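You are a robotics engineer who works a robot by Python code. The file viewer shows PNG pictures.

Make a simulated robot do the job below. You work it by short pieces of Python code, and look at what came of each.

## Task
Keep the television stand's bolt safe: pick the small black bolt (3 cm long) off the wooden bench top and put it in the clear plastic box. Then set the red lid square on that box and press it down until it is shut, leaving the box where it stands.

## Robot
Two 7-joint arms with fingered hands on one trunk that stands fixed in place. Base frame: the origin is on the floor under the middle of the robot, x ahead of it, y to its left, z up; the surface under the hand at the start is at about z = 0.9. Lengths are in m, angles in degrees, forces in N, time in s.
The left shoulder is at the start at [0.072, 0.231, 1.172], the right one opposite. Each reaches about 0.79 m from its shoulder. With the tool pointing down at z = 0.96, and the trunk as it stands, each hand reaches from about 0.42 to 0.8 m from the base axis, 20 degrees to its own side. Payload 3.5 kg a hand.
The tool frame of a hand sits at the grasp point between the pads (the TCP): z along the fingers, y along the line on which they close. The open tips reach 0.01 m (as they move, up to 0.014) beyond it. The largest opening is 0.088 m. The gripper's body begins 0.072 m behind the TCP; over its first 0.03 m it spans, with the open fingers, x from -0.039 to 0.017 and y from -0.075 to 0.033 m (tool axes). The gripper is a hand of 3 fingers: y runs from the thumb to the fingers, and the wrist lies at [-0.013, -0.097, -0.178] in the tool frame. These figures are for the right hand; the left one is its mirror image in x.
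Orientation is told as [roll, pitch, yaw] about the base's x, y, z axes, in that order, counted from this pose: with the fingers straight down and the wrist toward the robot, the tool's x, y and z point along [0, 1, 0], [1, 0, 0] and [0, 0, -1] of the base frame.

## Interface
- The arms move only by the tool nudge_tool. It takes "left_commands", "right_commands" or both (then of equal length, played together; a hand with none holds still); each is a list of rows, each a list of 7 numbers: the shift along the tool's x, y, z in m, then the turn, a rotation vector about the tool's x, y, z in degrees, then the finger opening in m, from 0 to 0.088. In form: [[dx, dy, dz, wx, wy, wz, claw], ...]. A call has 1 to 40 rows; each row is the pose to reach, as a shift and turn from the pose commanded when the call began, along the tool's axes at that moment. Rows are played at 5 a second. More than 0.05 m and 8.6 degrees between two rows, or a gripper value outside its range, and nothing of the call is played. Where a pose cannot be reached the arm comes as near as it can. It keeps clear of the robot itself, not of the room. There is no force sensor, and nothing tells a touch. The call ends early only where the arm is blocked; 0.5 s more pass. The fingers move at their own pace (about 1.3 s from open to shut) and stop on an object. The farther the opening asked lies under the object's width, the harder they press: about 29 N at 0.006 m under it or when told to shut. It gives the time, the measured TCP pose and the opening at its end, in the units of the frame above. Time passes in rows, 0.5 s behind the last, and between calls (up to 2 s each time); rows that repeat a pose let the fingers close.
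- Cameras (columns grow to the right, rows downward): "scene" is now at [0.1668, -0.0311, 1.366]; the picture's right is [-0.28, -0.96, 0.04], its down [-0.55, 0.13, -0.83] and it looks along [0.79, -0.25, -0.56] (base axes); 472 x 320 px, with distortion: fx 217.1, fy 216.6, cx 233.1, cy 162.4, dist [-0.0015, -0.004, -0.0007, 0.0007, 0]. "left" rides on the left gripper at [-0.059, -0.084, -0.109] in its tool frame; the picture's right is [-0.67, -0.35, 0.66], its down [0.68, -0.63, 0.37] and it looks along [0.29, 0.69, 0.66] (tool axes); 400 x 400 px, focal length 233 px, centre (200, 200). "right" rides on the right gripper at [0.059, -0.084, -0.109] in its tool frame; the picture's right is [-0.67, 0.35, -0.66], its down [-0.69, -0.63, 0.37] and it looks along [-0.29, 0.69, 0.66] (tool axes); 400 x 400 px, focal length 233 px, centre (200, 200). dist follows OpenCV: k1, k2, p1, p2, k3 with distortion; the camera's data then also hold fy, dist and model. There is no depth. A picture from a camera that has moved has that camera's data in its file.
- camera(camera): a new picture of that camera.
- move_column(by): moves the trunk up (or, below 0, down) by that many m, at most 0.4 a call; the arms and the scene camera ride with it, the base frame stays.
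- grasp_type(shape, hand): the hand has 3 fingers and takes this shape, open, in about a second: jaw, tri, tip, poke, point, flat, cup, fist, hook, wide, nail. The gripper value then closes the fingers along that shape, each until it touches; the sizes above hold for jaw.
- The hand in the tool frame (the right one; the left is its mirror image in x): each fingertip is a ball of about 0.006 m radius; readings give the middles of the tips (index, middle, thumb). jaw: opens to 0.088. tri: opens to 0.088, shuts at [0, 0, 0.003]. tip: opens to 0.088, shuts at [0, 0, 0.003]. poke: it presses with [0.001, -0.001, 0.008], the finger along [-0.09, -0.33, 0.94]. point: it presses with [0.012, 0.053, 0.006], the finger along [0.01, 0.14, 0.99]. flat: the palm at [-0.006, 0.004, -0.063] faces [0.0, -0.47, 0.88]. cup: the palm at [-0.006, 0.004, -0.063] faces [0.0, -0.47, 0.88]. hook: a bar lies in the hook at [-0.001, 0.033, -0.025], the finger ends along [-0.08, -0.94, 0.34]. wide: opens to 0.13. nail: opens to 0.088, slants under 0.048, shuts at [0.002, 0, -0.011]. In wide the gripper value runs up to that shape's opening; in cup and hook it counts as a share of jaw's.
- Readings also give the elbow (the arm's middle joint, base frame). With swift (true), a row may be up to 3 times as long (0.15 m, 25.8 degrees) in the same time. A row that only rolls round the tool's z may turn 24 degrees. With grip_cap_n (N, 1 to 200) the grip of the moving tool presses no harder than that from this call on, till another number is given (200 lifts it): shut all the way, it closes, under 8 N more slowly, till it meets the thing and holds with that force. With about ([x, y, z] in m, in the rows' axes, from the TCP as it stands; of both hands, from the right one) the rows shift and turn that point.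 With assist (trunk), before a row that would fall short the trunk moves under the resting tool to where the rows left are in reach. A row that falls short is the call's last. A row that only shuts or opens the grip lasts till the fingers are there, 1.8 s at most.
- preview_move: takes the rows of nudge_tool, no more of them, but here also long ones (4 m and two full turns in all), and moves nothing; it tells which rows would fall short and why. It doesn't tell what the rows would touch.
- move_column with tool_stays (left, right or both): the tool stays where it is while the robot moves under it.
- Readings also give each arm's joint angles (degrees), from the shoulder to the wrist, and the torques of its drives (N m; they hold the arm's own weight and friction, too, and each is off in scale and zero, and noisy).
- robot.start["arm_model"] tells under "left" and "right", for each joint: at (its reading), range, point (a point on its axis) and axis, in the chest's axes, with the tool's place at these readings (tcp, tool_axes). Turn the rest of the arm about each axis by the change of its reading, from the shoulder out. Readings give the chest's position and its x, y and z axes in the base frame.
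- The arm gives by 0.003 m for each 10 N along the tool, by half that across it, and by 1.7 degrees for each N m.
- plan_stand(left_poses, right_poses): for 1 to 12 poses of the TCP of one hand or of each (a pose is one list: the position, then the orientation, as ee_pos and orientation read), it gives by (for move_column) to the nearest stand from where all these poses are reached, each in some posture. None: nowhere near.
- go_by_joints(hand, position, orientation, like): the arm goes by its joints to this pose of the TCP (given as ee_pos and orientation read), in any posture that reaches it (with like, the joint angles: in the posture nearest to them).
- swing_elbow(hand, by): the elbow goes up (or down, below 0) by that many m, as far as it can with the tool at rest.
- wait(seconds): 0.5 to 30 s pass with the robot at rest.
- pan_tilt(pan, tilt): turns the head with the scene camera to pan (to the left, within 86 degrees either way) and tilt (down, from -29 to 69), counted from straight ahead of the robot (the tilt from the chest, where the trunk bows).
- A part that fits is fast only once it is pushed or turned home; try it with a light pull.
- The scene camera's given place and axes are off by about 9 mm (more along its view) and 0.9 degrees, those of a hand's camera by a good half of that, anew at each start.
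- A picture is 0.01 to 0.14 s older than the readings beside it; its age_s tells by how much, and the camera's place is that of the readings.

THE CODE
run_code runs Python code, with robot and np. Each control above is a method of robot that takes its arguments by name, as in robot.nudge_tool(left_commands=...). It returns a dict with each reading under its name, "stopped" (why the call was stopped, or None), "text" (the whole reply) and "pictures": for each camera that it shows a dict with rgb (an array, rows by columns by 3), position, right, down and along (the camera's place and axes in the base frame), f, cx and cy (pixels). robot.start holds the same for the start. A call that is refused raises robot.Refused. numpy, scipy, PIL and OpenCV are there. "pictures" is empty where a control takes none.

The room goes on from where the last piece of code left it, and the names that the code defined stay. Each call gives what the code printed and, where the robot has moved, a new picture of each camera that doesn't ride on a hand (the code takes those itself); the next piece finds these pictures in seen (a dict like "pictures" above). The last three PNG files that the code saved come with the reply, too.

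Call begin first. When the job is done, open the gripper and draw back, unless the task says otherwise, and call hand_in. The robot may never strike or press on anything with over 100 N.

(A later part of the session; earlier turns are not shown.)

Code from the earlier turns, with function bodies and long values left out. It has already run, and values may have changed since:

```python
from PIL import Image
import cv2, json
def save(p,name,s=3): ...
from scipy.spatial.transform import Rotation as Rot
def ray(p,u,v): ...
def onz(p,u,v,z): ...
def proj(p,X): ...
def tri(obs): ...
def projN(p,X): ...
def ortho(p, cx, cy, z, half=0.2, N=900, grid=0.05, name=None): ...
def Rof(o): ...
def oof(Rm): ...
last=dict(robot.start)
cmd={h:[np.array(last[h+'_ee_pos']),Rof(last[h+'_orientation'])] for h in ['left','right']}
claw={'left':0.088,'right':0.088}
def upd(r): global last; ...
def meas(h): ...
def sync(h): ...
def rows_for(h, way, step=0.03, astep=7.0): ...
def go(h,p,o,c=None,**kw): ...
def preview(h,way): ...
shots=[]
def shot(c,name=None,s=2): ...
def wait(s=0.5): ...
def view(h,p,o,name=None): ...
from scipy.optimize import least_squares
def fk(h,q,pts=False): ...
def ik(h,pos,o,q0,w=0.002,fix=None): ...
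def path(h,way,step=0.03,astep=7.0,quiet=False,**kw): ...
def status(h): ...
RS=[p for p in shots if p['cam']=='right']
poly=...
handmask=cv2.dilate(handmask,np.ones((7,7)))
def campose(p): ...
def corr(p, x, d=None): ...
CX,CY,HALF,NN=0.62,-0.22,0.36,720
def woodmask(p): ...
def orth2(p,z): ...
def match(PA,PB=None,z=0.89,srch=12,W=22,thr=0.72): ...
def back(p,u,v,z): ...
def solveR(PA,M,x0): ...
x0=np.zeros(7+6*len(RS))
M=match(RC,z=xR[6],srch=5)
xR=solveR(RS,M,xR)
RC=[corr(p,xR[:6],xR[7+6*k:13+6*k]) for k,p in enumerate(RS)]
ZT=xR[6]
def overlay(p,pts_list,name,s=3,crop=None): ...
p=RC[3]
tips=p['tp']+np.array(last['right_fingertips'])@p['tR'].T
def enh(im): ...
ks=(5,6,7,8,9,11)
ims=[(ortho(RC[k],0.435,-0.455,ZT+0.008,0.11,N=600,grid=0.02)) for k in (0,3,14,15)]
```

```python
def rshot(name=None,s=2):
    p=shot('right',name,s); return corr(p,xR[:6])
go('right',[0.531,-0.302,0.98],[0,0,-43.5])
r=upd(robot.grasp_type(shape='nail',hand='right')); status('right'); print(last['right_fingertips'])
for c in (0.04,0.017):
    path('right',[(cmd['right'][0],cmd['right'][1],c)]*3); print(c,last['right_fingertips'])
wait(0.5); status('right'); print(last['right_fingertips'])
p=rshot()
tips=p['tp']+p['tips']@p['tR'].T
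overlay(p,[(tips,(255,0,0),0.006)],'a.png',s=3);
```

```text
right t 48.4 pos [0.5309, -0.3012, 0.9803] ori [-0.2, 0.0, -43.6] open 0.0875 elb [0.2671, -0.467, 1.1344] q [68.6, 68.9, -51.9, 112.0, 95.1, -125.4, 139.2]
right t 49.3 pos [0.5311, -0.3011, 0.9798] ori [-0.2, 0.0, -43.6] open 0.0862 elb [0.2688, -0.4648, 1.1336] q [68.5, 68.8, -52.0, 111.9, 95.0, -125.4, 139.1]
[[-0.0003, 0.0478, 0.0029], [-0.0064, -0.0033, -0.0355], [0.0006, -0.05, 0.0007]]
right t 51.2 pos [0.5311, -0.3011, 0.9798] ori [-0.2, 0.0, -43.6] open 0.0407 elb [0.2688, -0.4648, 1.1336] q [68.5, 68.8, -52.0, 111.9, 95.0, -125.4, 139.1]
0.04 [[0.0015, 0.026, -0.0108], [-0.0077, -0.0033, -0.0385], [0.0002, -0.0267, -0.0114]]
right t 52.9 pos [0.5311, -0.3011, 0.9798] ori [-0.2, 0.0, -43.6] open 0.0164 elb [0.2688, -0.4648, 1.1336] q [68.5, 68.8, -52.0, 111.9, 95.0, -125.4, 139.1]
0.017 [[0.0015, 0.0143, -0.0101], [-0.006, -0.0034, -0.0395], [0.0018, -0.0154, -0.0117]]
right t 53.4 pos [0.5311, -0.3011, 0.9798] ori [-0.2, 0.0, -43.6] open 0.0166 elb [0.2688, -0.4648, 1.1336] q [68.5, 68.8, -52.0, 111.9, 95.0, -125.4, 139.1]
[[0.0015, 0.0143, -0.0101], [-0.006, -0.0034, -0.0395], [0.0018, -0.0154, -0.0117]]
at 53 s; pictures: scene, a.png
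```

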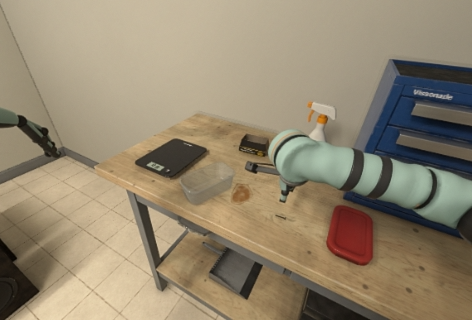

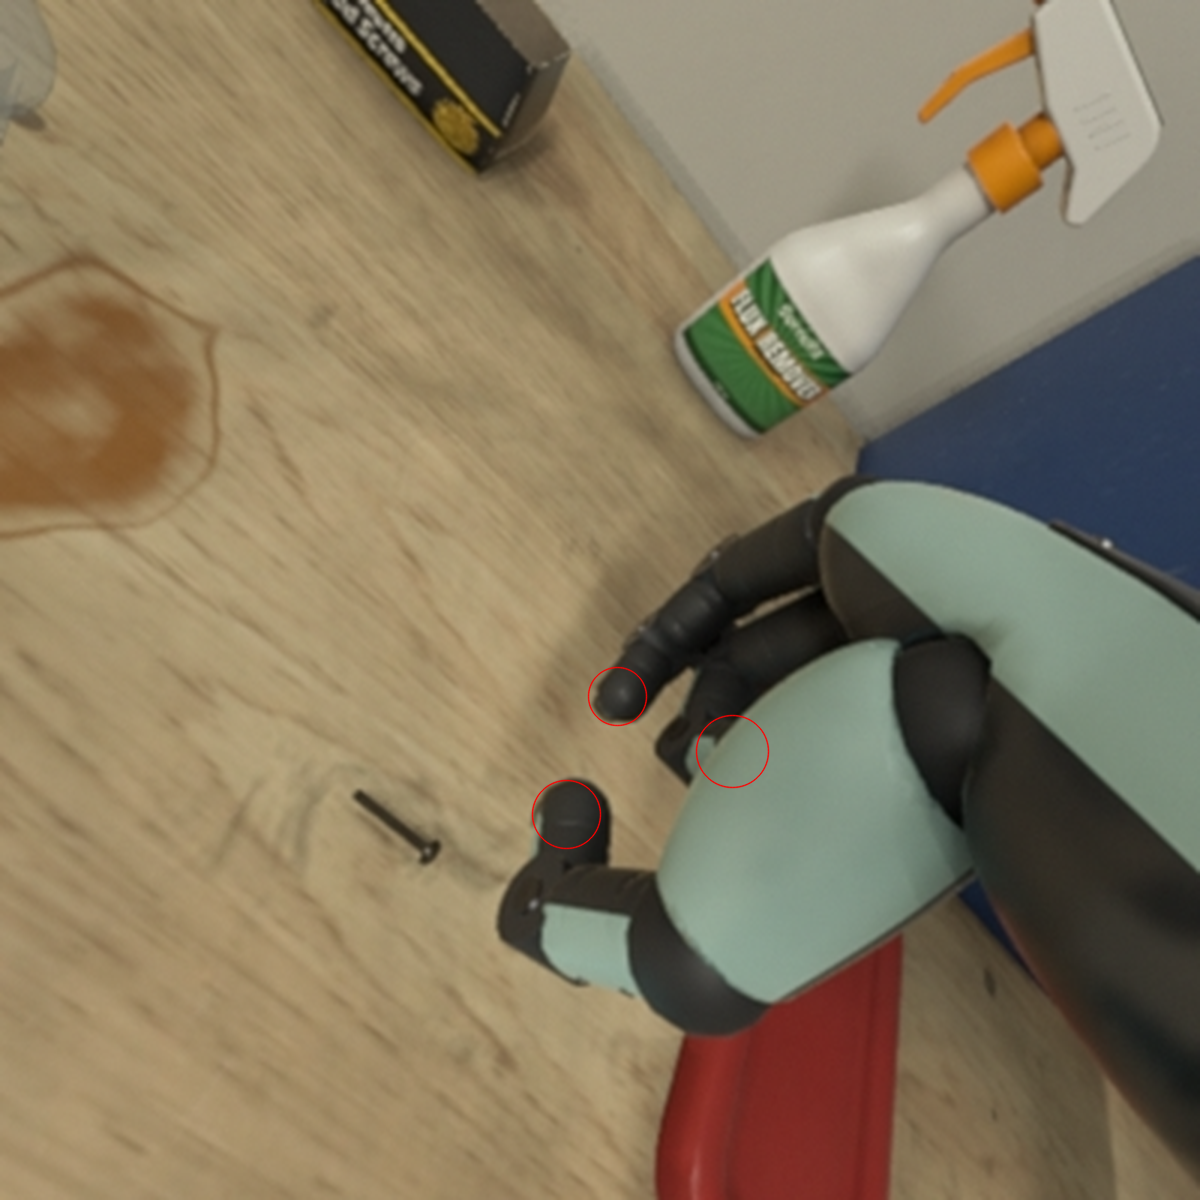

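```python
def tipsW(h='right'):
    p,Rm=meas(h); return p+np.array(last[h+'_fingertips'])@Rm.T
bolt=np.array([0.5308,-0.3028,ZT+0.0025])
def servo(h,pos,o,n=2,tol=0.0005,c=None):
    for i in range(n):
        p,Rm=meas(h); e=np.array(pos)-p; dR=Rof(o)@Rm.T
        if np.linalg.norm(e)<tol and Rot.from_matrix(dR).magnitude()<0.004: break
        path(h,[(cmd[h][0]+e,dR@cmd[h][1],claw[h] if c is None else c)]*2,quiet=True)
    status(h)
go('right',[0.5300,-0.3044,0.908],[0,0,-43.5],step=0.015); wait(0.5)
servo('right',[0.5300,-0.3044,0.908],[0,0,-43.5])
T=tipsW(); print(T,(T[0]+T[2])/2,last['right_joint torques'])
p=rshot()
mid=(T[0]+T[2])/2
overlay(p,[(T[[0,2]],(255,0,0),0.006),([mid,[mid[0],mid[1],ZT+0.0025]],(0,255,0),'line'),([[T[0,0],T[0,1],ZT],[T[2,0],T[2,1],ZT]],(0,0,255),'line')],'a.png',s=6,crop=(120,180,280,340));
```

```text
right t 54.9 pos [0.5297, -0.3033, 0.907] ori [-0.3, 0.1, -43.6] open 0.0166 elb [0.2604, -0.464, 1.0963] q [60.4, 65.5, -54.0, 110.6, 81.9, -117.3, 136.8]
right t 56.4 pos [0.5303, -0.3037, 0.9077] ori [0.3, -0.1, -43.6] open 0.0166 elb [0.2595, -0.4656, 1.0935] q [59.8, 65.8, -53.7, 110.8, 80.8, -116.2, 136.5]
[[ 0.5416 -0.3125  0.9178]
 [ 0.5235 -0.3058  0.9472]
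 [ 0.5203 -0.2918  0.9194]] [ 0.531  -0.3022  0.9186] [10.97, 5.09, 6.86, 0.86, -0.26, -0.25, 0.1]
at 56 s; pictures: scene, a.png
```

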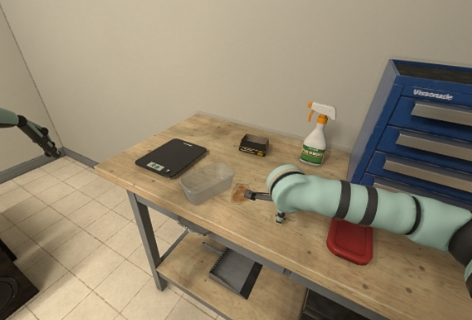

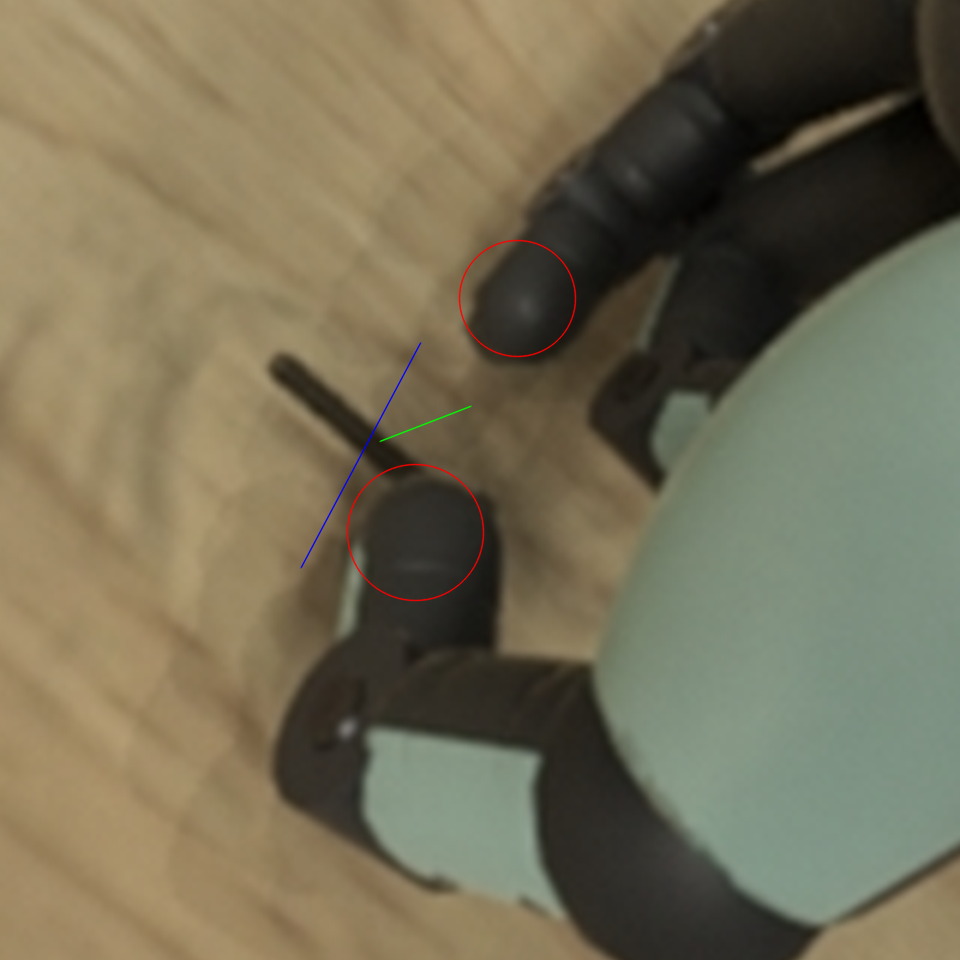

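```python
def jac(h,q):
    p0,Ra=fk(h,q); J=np.zeros((6,7))
    for i in range(7):
        d=np.array(q,float); d[i]+=0.01; p,Rb=fk(h,d)
        J[:3,i]=(p-p0)/np.radians(0.01); J[3:,i]=Rot.from_matrix(Rb@Ra.T).as_rotvec()/np.radians(0.01)
    return J
def force(h,tau0):
    J=jac(h,last[h+'_joint angles']); dt=np.array(last[h+'_joint torques'])-tau0
    return -np.linalg.lstsq(J[:3].T,dt,rcond=None)[0]
def down(h,dz,tau0=None,**kw):
    path(h,[(cmd[h][0]+[0,0,-dz],cmd[h][1],claw[h])]*2,quiet=True,**kw)
    print('cmd z %.4f'%cmd[h][0][2],'pos',last[h+'_ee_pos'],last[h+'_orientation'],'op',last[h+'_opening'],'F',None if tau0 is None else np.round(force(h,tau0),1),'tipz',np.round(tipsW(h)[:,2],4))
down('right',0.004); tau0=np.array(last['right_joint torques'])
for i in range(4): down('right',0.002,tau0)
print(last['right_fingertips'])
```

```text
cmd z 0.9032 pos [0.5321, -0.3056, 0.9033] [0.3, 0.0, -43.3] op 0.0166 F None tipz [0.9134 0.9428 0.915 ]
cmd z 0.9012 pos [0.5321, -0.3036, 0.901] [0.3, 0.0, -43.3] op 0.0166 F [0.9 0.2 0.1] tipz [0.9111 0.9405 0.9127]
cmd z 0.8992 pos [0.531, -0.3036, 0.8997] [0.3, 0.0, -43.3] op 0.0166 F [0.7 0.2 0.1] tipz [0.9098 0.9392 0.9114]
cmd z 0.8972 pos [0.531, -0.3033, 0.8968] [0.3, 0.0, -43.3] op 0.0166 F [ 2.2  0.5 -1.2] tipz [0.9069 0.9363 0.9085]
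cmd z 0.8952 pos [0.5301, -0.3051, 0.8954] [0.4, -0.1, -43.4] op 0.017 F [4.9 1.1 0.8] tipz [0.9071 0.9349 0.9071]
[[0.002, 0.014, -0.0117], [-0.006, -0.0034, -0.0395], [0.0018, -0.0154, -0.0117]]
at 60 s; pictures: scene
```

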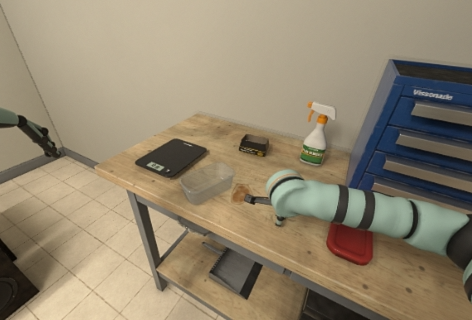

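```python
down('right',0.001,tau0); print(last['right_fingertips'])
path('right',[(cmd['right'][0],cmd['right'][1],0.0)]*4,grip_cap_n=5); print(last['right_fingertips'])
p=rshot(); overlay(p,[],'a.png',s=6,crop=(120,180,280,340))
go('right',cmd['right'][0]+[0,0,0.04],cmd['right'][1],0.0,step=0.008); print(last['right_fingertips'])
p=rshot(); overlay(p,[],'b.png',s=6,crop=(100,180,260,340));
```

```text
cmd z 0.8942 pos [0.5302, -0.305, 0.8953] [0.4, -0.1, -43.4] op 0.0174 F [ 0.9 -0.3  3.4] tipz [0.907  0.9348 0.9073]
[[0.002, 0.014, -0.0117], [-0.006, -0.0034, -0.0395], [0.002, -0.0149, -0.012]]
right t 61.3 pos [0.5304, -0.3049, 0.8949] ori [0.3, 0.0, -43.3] open 0.0011 elb [0.2601, -0.4651, 1.0852] q [58.5, 65.0, -54.1, 109.9, 78.4, -114.4, 135.4]
[[0.0028, 0.005, -0.011], [-0.006, -0.0034, -0.0395], [0.0018, -0.0061, -0.0119]]
right t 62.8 pos [0.5303, -0.3059, 0.9342] ori [0.3, 0.0, -43.3] open 0.0011 elb [0.2634, -0.4683, 1.1089] q [62.6, 67.4, -52.6, 111.7, 85.8, -118.9, 136.7]
[[0.0027, 0.0035, -0.0115], [-0.0068, -0.0018, -0.0468], [0.0018, -0.007, -0.0131]]
at 63 s; pictures: scene, a.png, b.png
```

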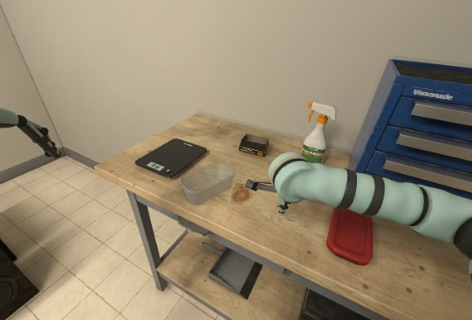

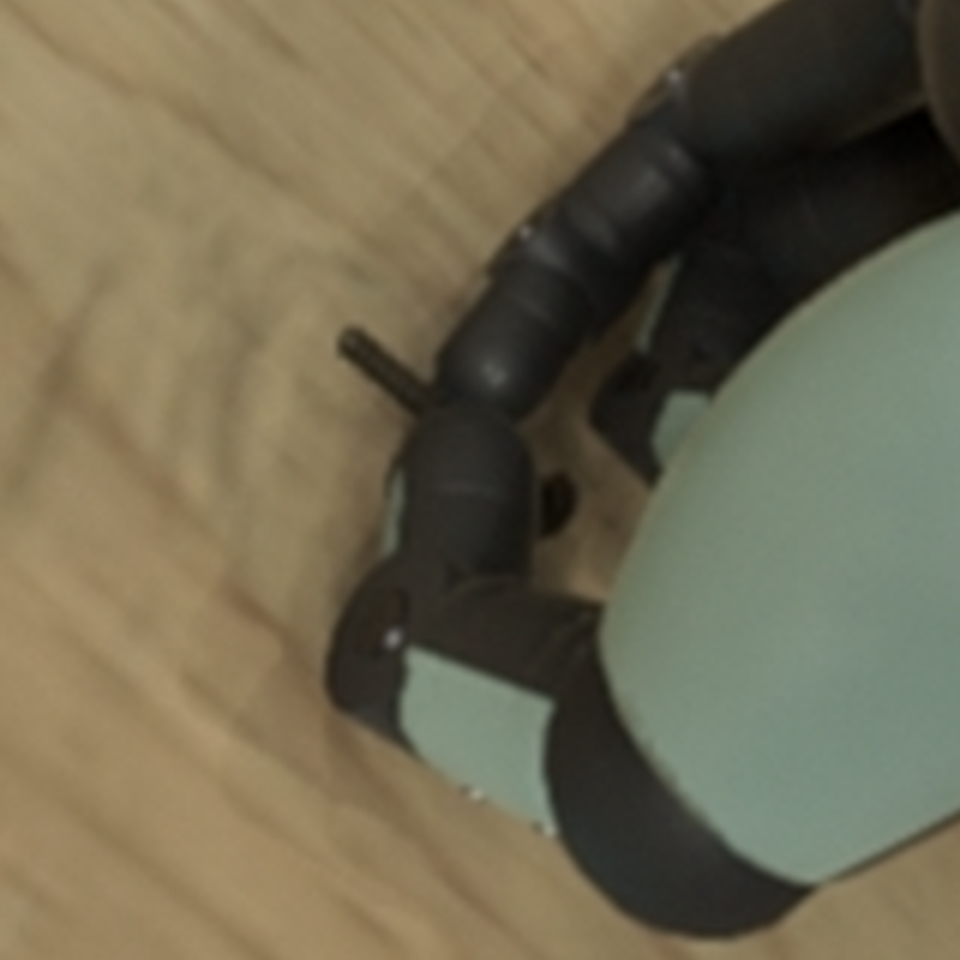

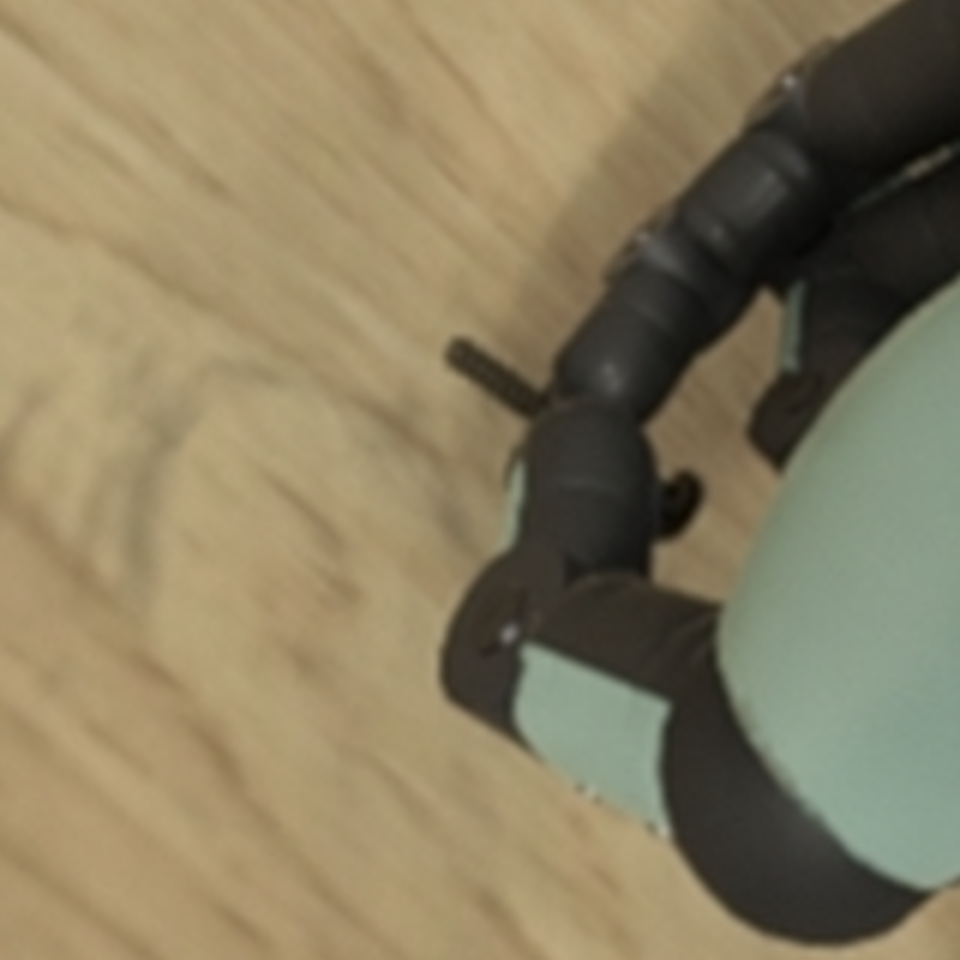

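```python
way=[([0.53,-0.305,1.0],[0,0,-43.5],0.0),([0.684,-0.134,1.0],[0,0,-62],0.0),([0.684,-0.134,0.90],[0,0,-62],0.0)]
r=preview('right',way)
if 'every row is in reach' in r['text']:
    path('right',way[:2],step=0.015); wait(0.5); status('right')
    p=rshot('a.png',3)
```

```text
every row is in reach
right fingertips at the last pose, as now bent (base frame): [[0.689, -0.136, 0.911], [0.677, -0.135, 0.947], [0.682, -0.127, 0.913]]
right t 68.1 pos [0.6833, -0.133, 0.9986] ori [0.0, 0.2, -61.9] open 0.0001 elb [0.3744, -0.2002, 1.1595] q [96.4, 18.2, -62.4, 35.7, 85.6, -122.2, 135.8]
right t 68.6 pos [0.6836, -0.133, 0.999] ori [0.0, 0.2, -61.9] open 0.0001 elb [0.3744, -0.2002, 1.1595] q [96.5, 18.1, -62.3, 35.5, 85.5, -122.1, 135.6]
at 69 s; pictures: scene, a.png
```

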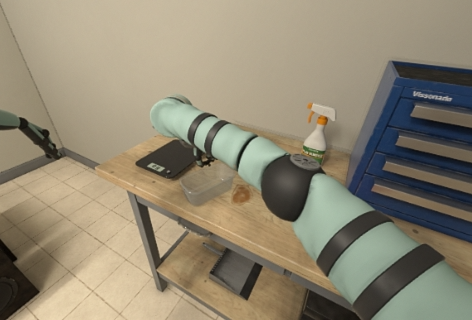

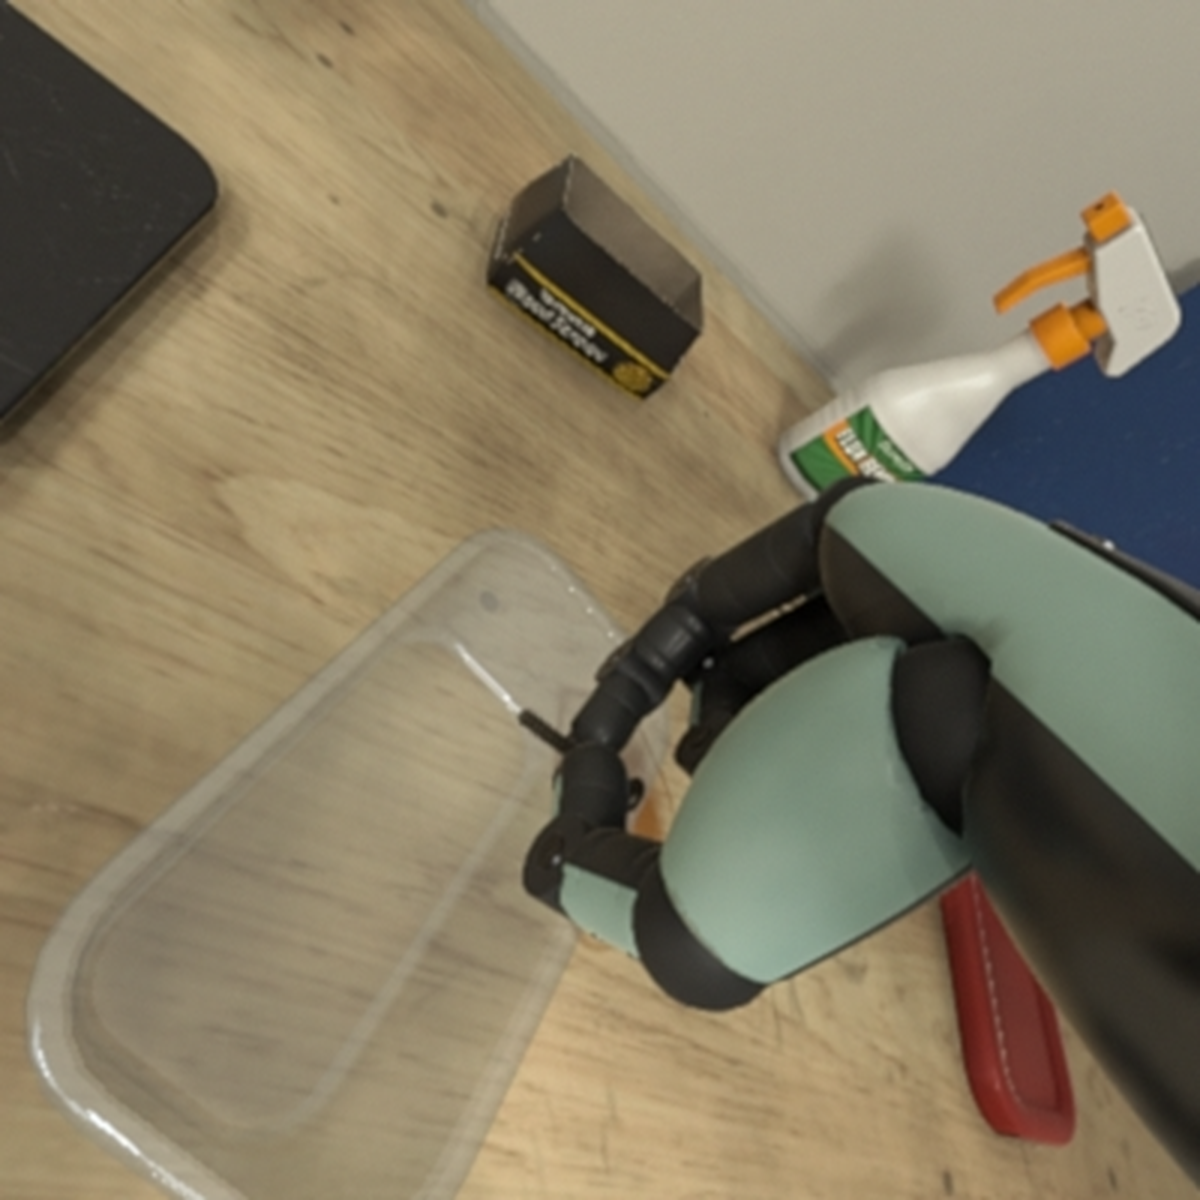

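```python
go('right',[0.684,-0.135,0.93],[0,0,-64],0.0,step=0.012)
shot('left','l.png',3); p=rshot('a.png',2)
```

```text
right t 70.3 pos [0.6817, -0.1345, 0.9301] ori [0.0, -0.1, -63.7] open 0.0001 elb [0.3723, -0.1934, 1.1227] q [91.1, 14.5, -64.6, 31.5, 79.4, -113.7, 135.1]
at 70 s; pictures: scene, l.png, a.png
```

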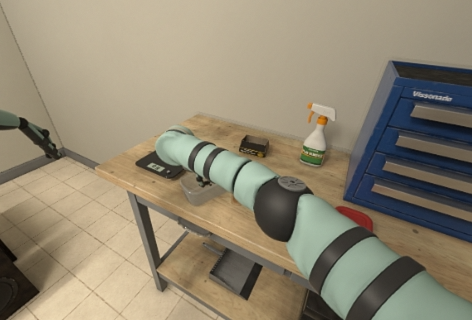

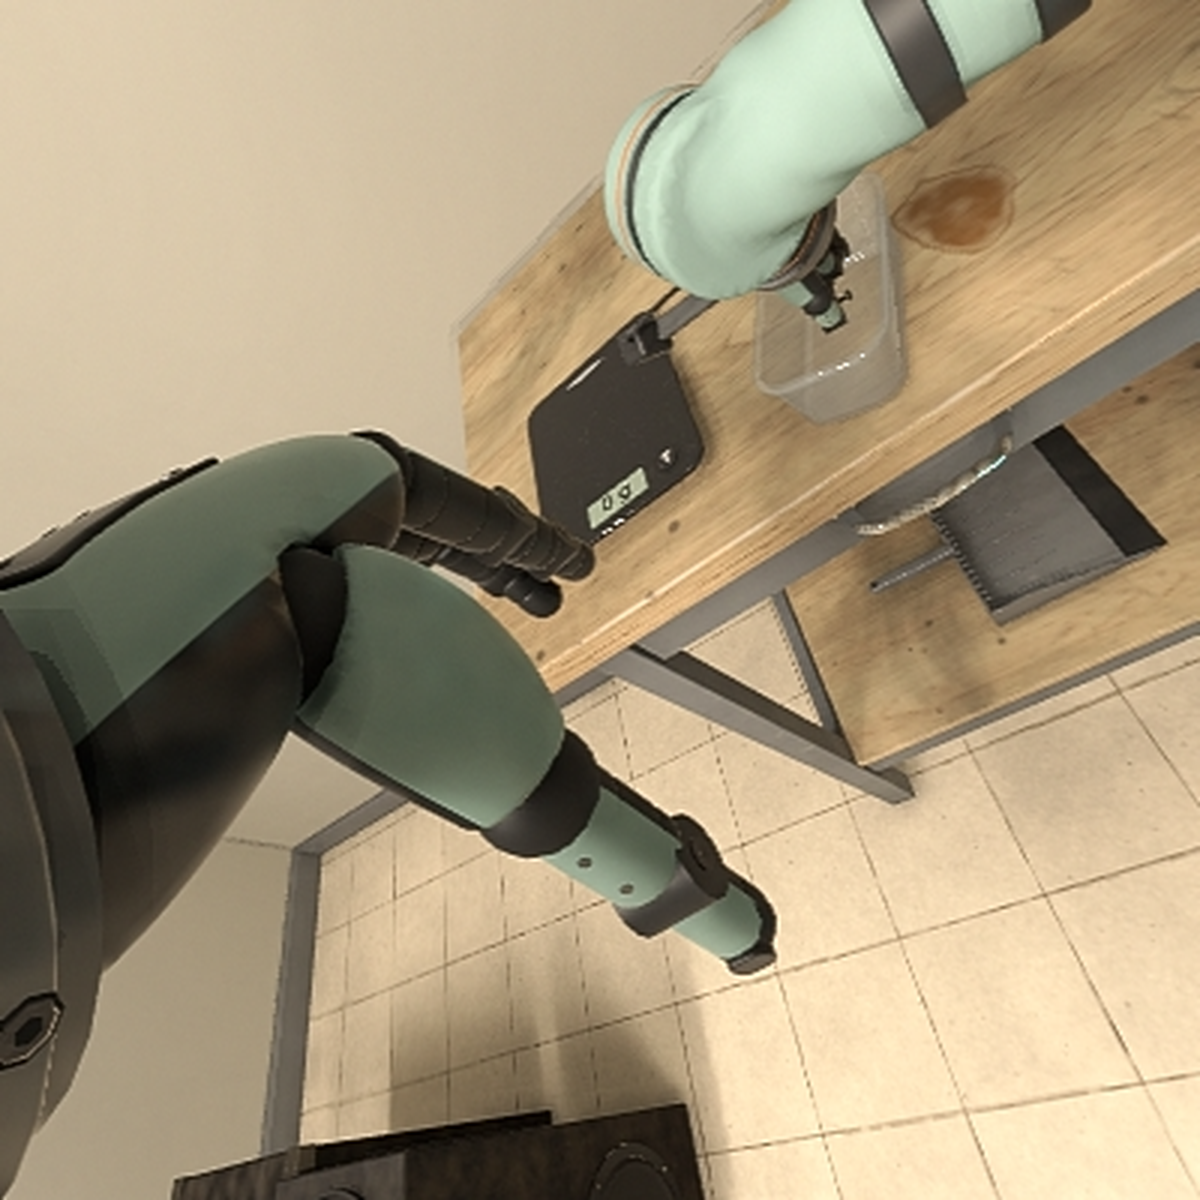

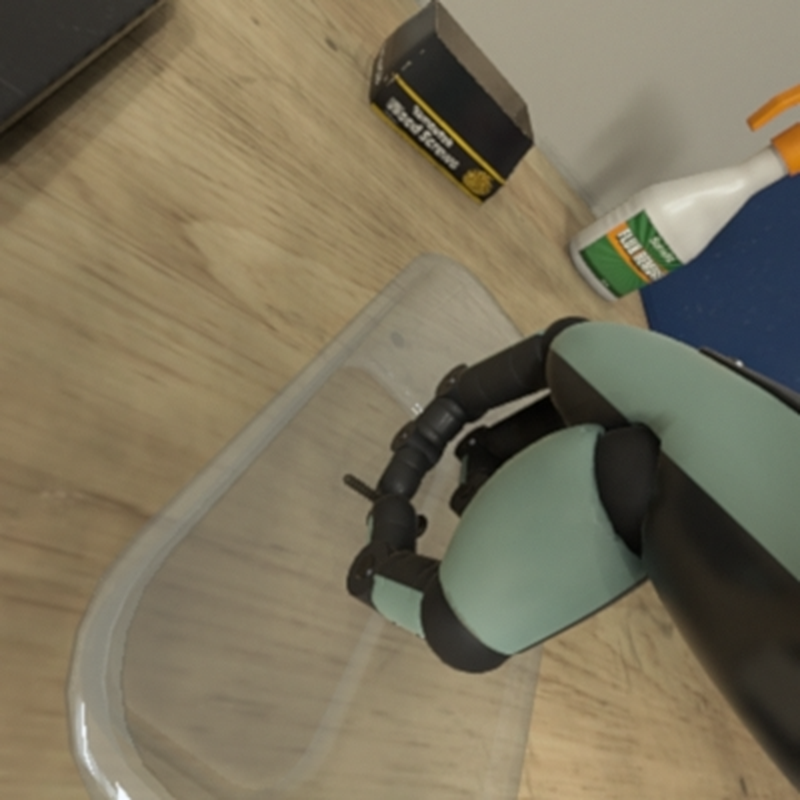

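```python
go('right',[0.685,-0.135,0.905],[0,0,-64],0.0,step=0.008)
tau0=np.array(last['right_joint torques'])
down('right',0.003,tau0);down('right',0.002,tau0); print(last['right_fingertips'])
p=rshot('a.png',2)
path('right',[(cmd['right'][0],cmd['right'][1],c) for c in (0.006,0.012,0.018,0.018)])
p=rshot('b.png',2)
go('right',[0.684,-0.135,1.01],[0,0,-64],0.018,step=0.015)
p=rshot('c.png',2)
```

```text
right t 72.1 pos [0.6836, -0.1361, 0.9056] ori [0.0, -0.1, -63.7] open 0.0001 elb [0.3663, -0.1788, 1.1151] q [90.6, 12.0, -66.9, 26.4, 77.6, -108.0, 132.0]
cmd z 0.9020 pos [0.6841, -0.1359, 0.9008] [-0.1, -0.1, -63.7] op 0.0001 F [-0.4  0.2 -0. ] tipz [0.9125 0.9488 0.9125]
cmd z 0.9000 pos [0.685, -0.1353, 0.9003] [0.0, -0.2, -63.9] op 0.0001 F [ 0.4 -0.8  1.5] tipz [0.912  0.9483 0.912 ]
[[0.0057, 0.0033, -0.0117], [-0.0075, -0.0026, -0.048], [0.0017, -0.0065, -0.0117]]
right t 75.1 pos [0.6846, -0.1355, 0.8984] ori [0.0, 0.0, -63.8] open 0.0183 elb [0.369, -0.175, 1.1142] q [90.7, 10.6, -67.2, 23.3, 76.7, -105.8, 130.1]
right t 77.3 pos [0.684, -0.1351, 1.0097] ori [0.0, 0.1, -63.8] open 0.0184 elb [0.3751, -0.1901, 1.166] q [97.8, 16.6, -59.5, 31.9, 83.9, -123.9, 135.7]
at 77 s; pictures: scene, a.png, b.png, c.png
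```

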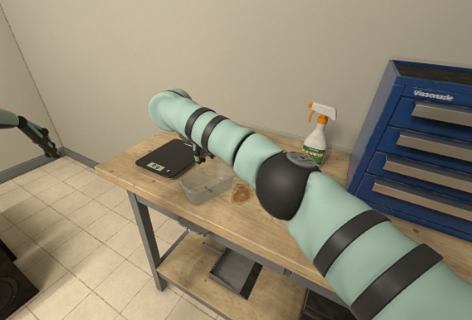

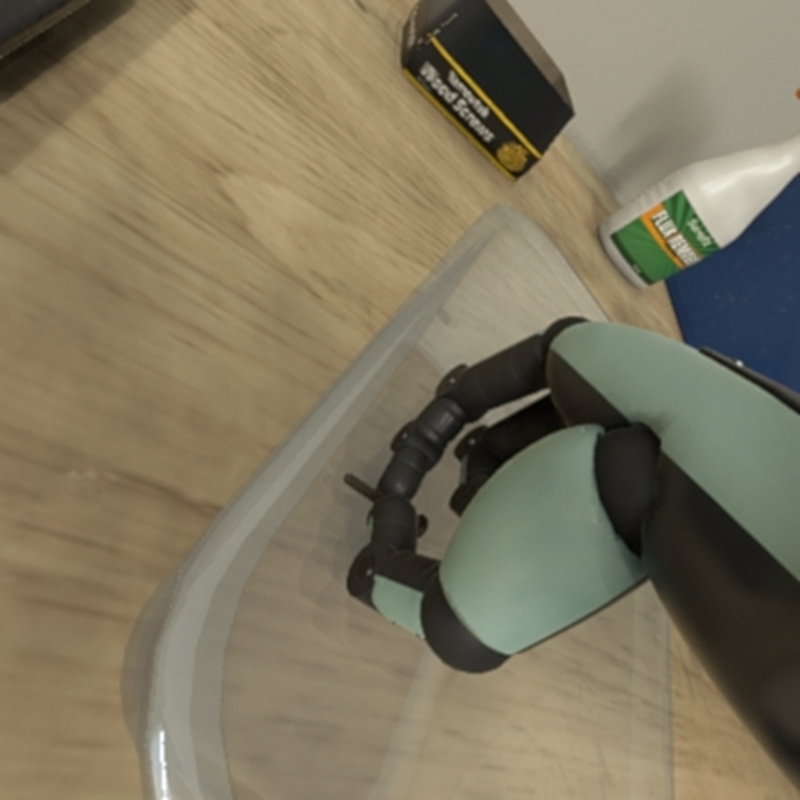

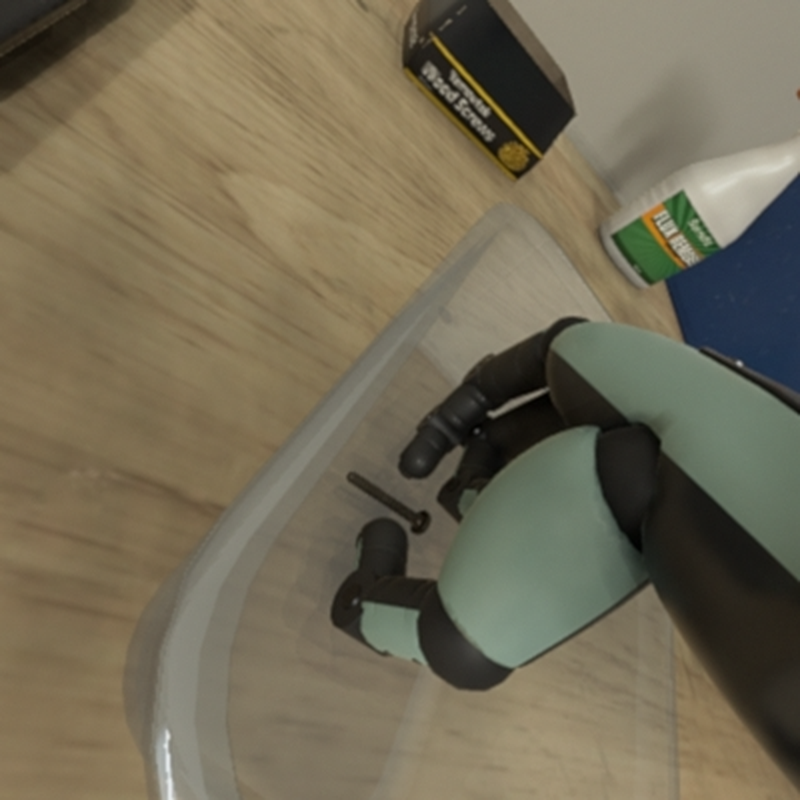

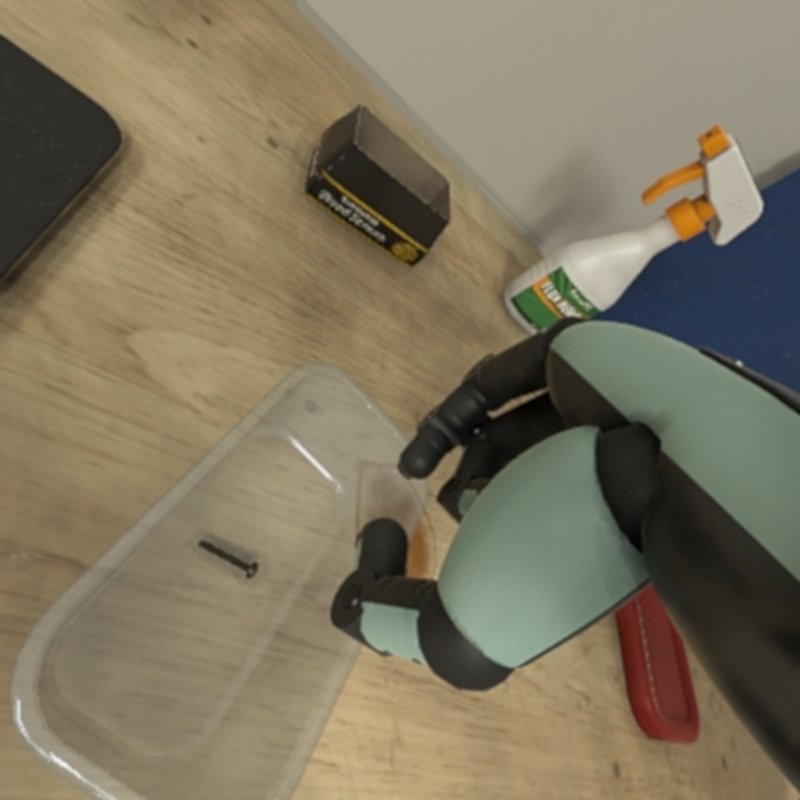

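```python
n0=len(shots)
view('right',[0.66,-0.15,1.04],[0,0,-45],'a.png')
view('right',[0.65,-0.18,1.03],[0,0,0])
view('right',[0.65,-0.20,1.02],[0,0,23],'b.png')
view('right',[0.50,-0.30,1.06],[0,0,10])
preview('left',[([0.55,0.05,1.12],[0,0,-30],0.088),([0.60,0.0,1.06],[0,0,-45],0.088),([0.60,-0.05,1.06],[0,0,0],0.088)])
```

```text
right t 79.7 pos [0.66, -0.1512, 1.0406] ori [0.0, 0.1, -44.9] open 0.0184 elb [0.3737, -0.2828, 1.1612] q [92.1, 32.9, -57.0, 64.2, 90.1, -128.3, 131.1]
right t 82.2 pos [0.6499, -0.1809, 1.0291] ori [0.0, 0.0, 0.0] open 0.0184 elb [0.3427, -0.3744, 1.1252] q [78.7, 47.4, -45.6, 82.2, 83.0, -98.0, 74.4]
right t 84.2 pos [0.6504, -0.2014, 1.0193] ori [0.1, 0.0, 23.0] open 0.0184 elb [0.3257, -0.3914, 1.1118] q [73.5, 49.6, -39.0, 78.2, 91.1, -87.5, 39.3]
right t 86.8 pos [0.498, -0.3018, 1.0614] ori [0.3, 0.2, 10.3] open 0.0184 elb [0.1917, -0.5132, 1.1694] q [56.9, 85.4, -29.3, 116.8, 103.2, -87.5, 62.8]
every row is in reach
left fingertips at the last pose, as now bent (base frame): [[0.648, -0.054, 1.06], [0.649, -0.04, 1.059], [0.549, -0.049, 1.061]]
at 87 s; pictures: scene, a.png, b.png
```

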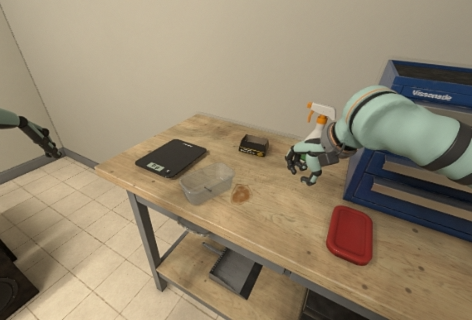

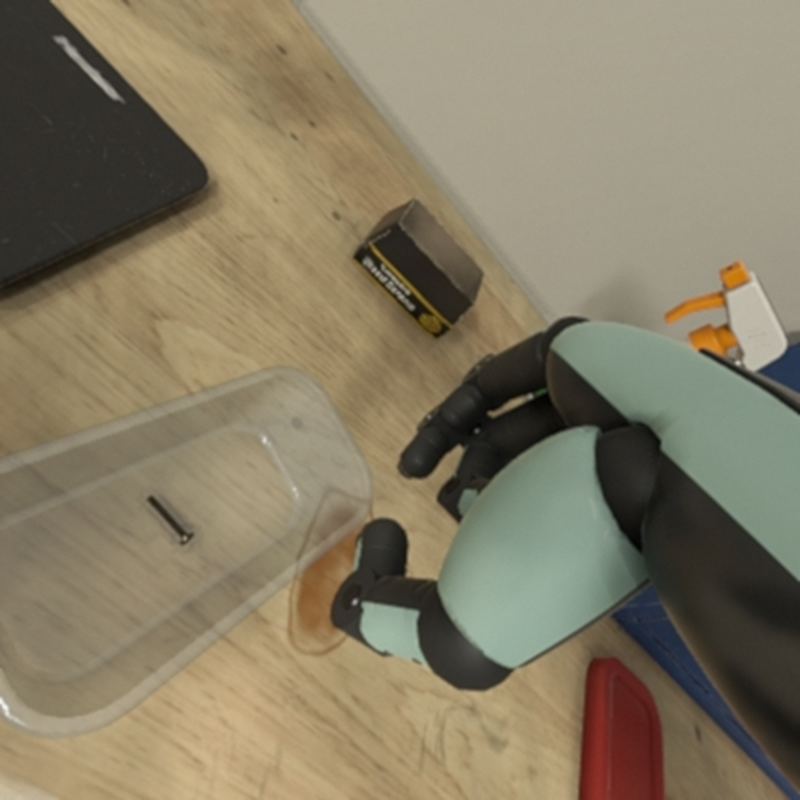

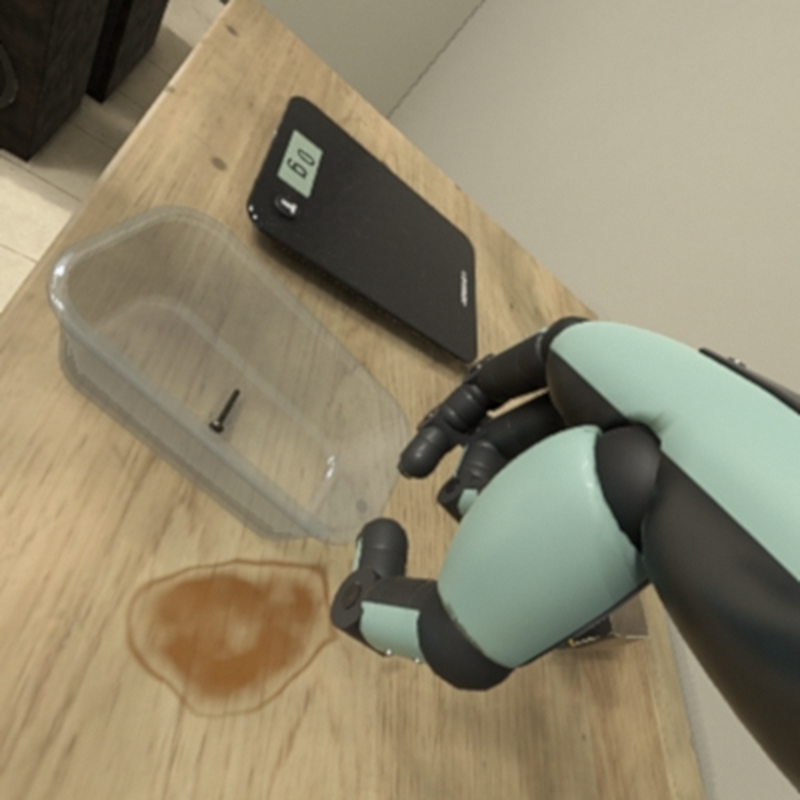

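```python
view('left',[0.56,0.05,1.10],[0,0,-30])
view('left',[0.62,0.02,1.05],[0,0,-45],'a.png')
view('left',[0.62,-0.04,1.05],[0,0,-10],'b.png')
view('left',[0.58,-0.06,1.08],[0,15,-40])
view('left',[0.60,0.10,1.02],[0,0,-60],'c.png')
```

```text
left t 88.9 pos [0.5585, 0.0495, 1.1024] ori [0.3, -0.1, -30.1] open 0.0875 elb [0.341, 0.3587, 1.2384] q [102.6, 52.5, -68.7, 95.6, 104.1, -80.9, 62.6]
left t 91.2 pos [0.6182, 0.0209, 1.0534] ori [-0.1, -0.2, -45.2] open 0.0875 elb [0.3661, 0.3118, 1.1866] q [95.2, 40.2, -64.2, 74.3, 105.7, -74.1, 30.7]
left t 93.8 pos [0.6187, -0.0404, 1.0513] ori [-0.1, 0.0, -9.9] open 0.0875 elb [0.3718, 0.2382, 1.2186] q [106.2, 28.7, -77.0, 70.9, 93.5, -83.5, 83.8]
left t 96.7 pos [0.5795, -0.058, 1.083] ori [-0.2, 14.9, -40.1] open 0.0875 elb [0.371, 0.2083, 1.2222] q [107.6, 22.4, -66.7, 55.8, 117.4, -95.9, 45.9]
left t 99.3 pos [0.5992, 0.104, 1.0229] ori [0.0, 0.1, -59.8] open 0.0875 elb [0.3406, 0.3739, 1.1378] q [81.8, 49.0, -52.6, 79.9, 114.4, -79.2, 7.7]
at 99 s; pictures: scene, a.png, b.png, c.png
```

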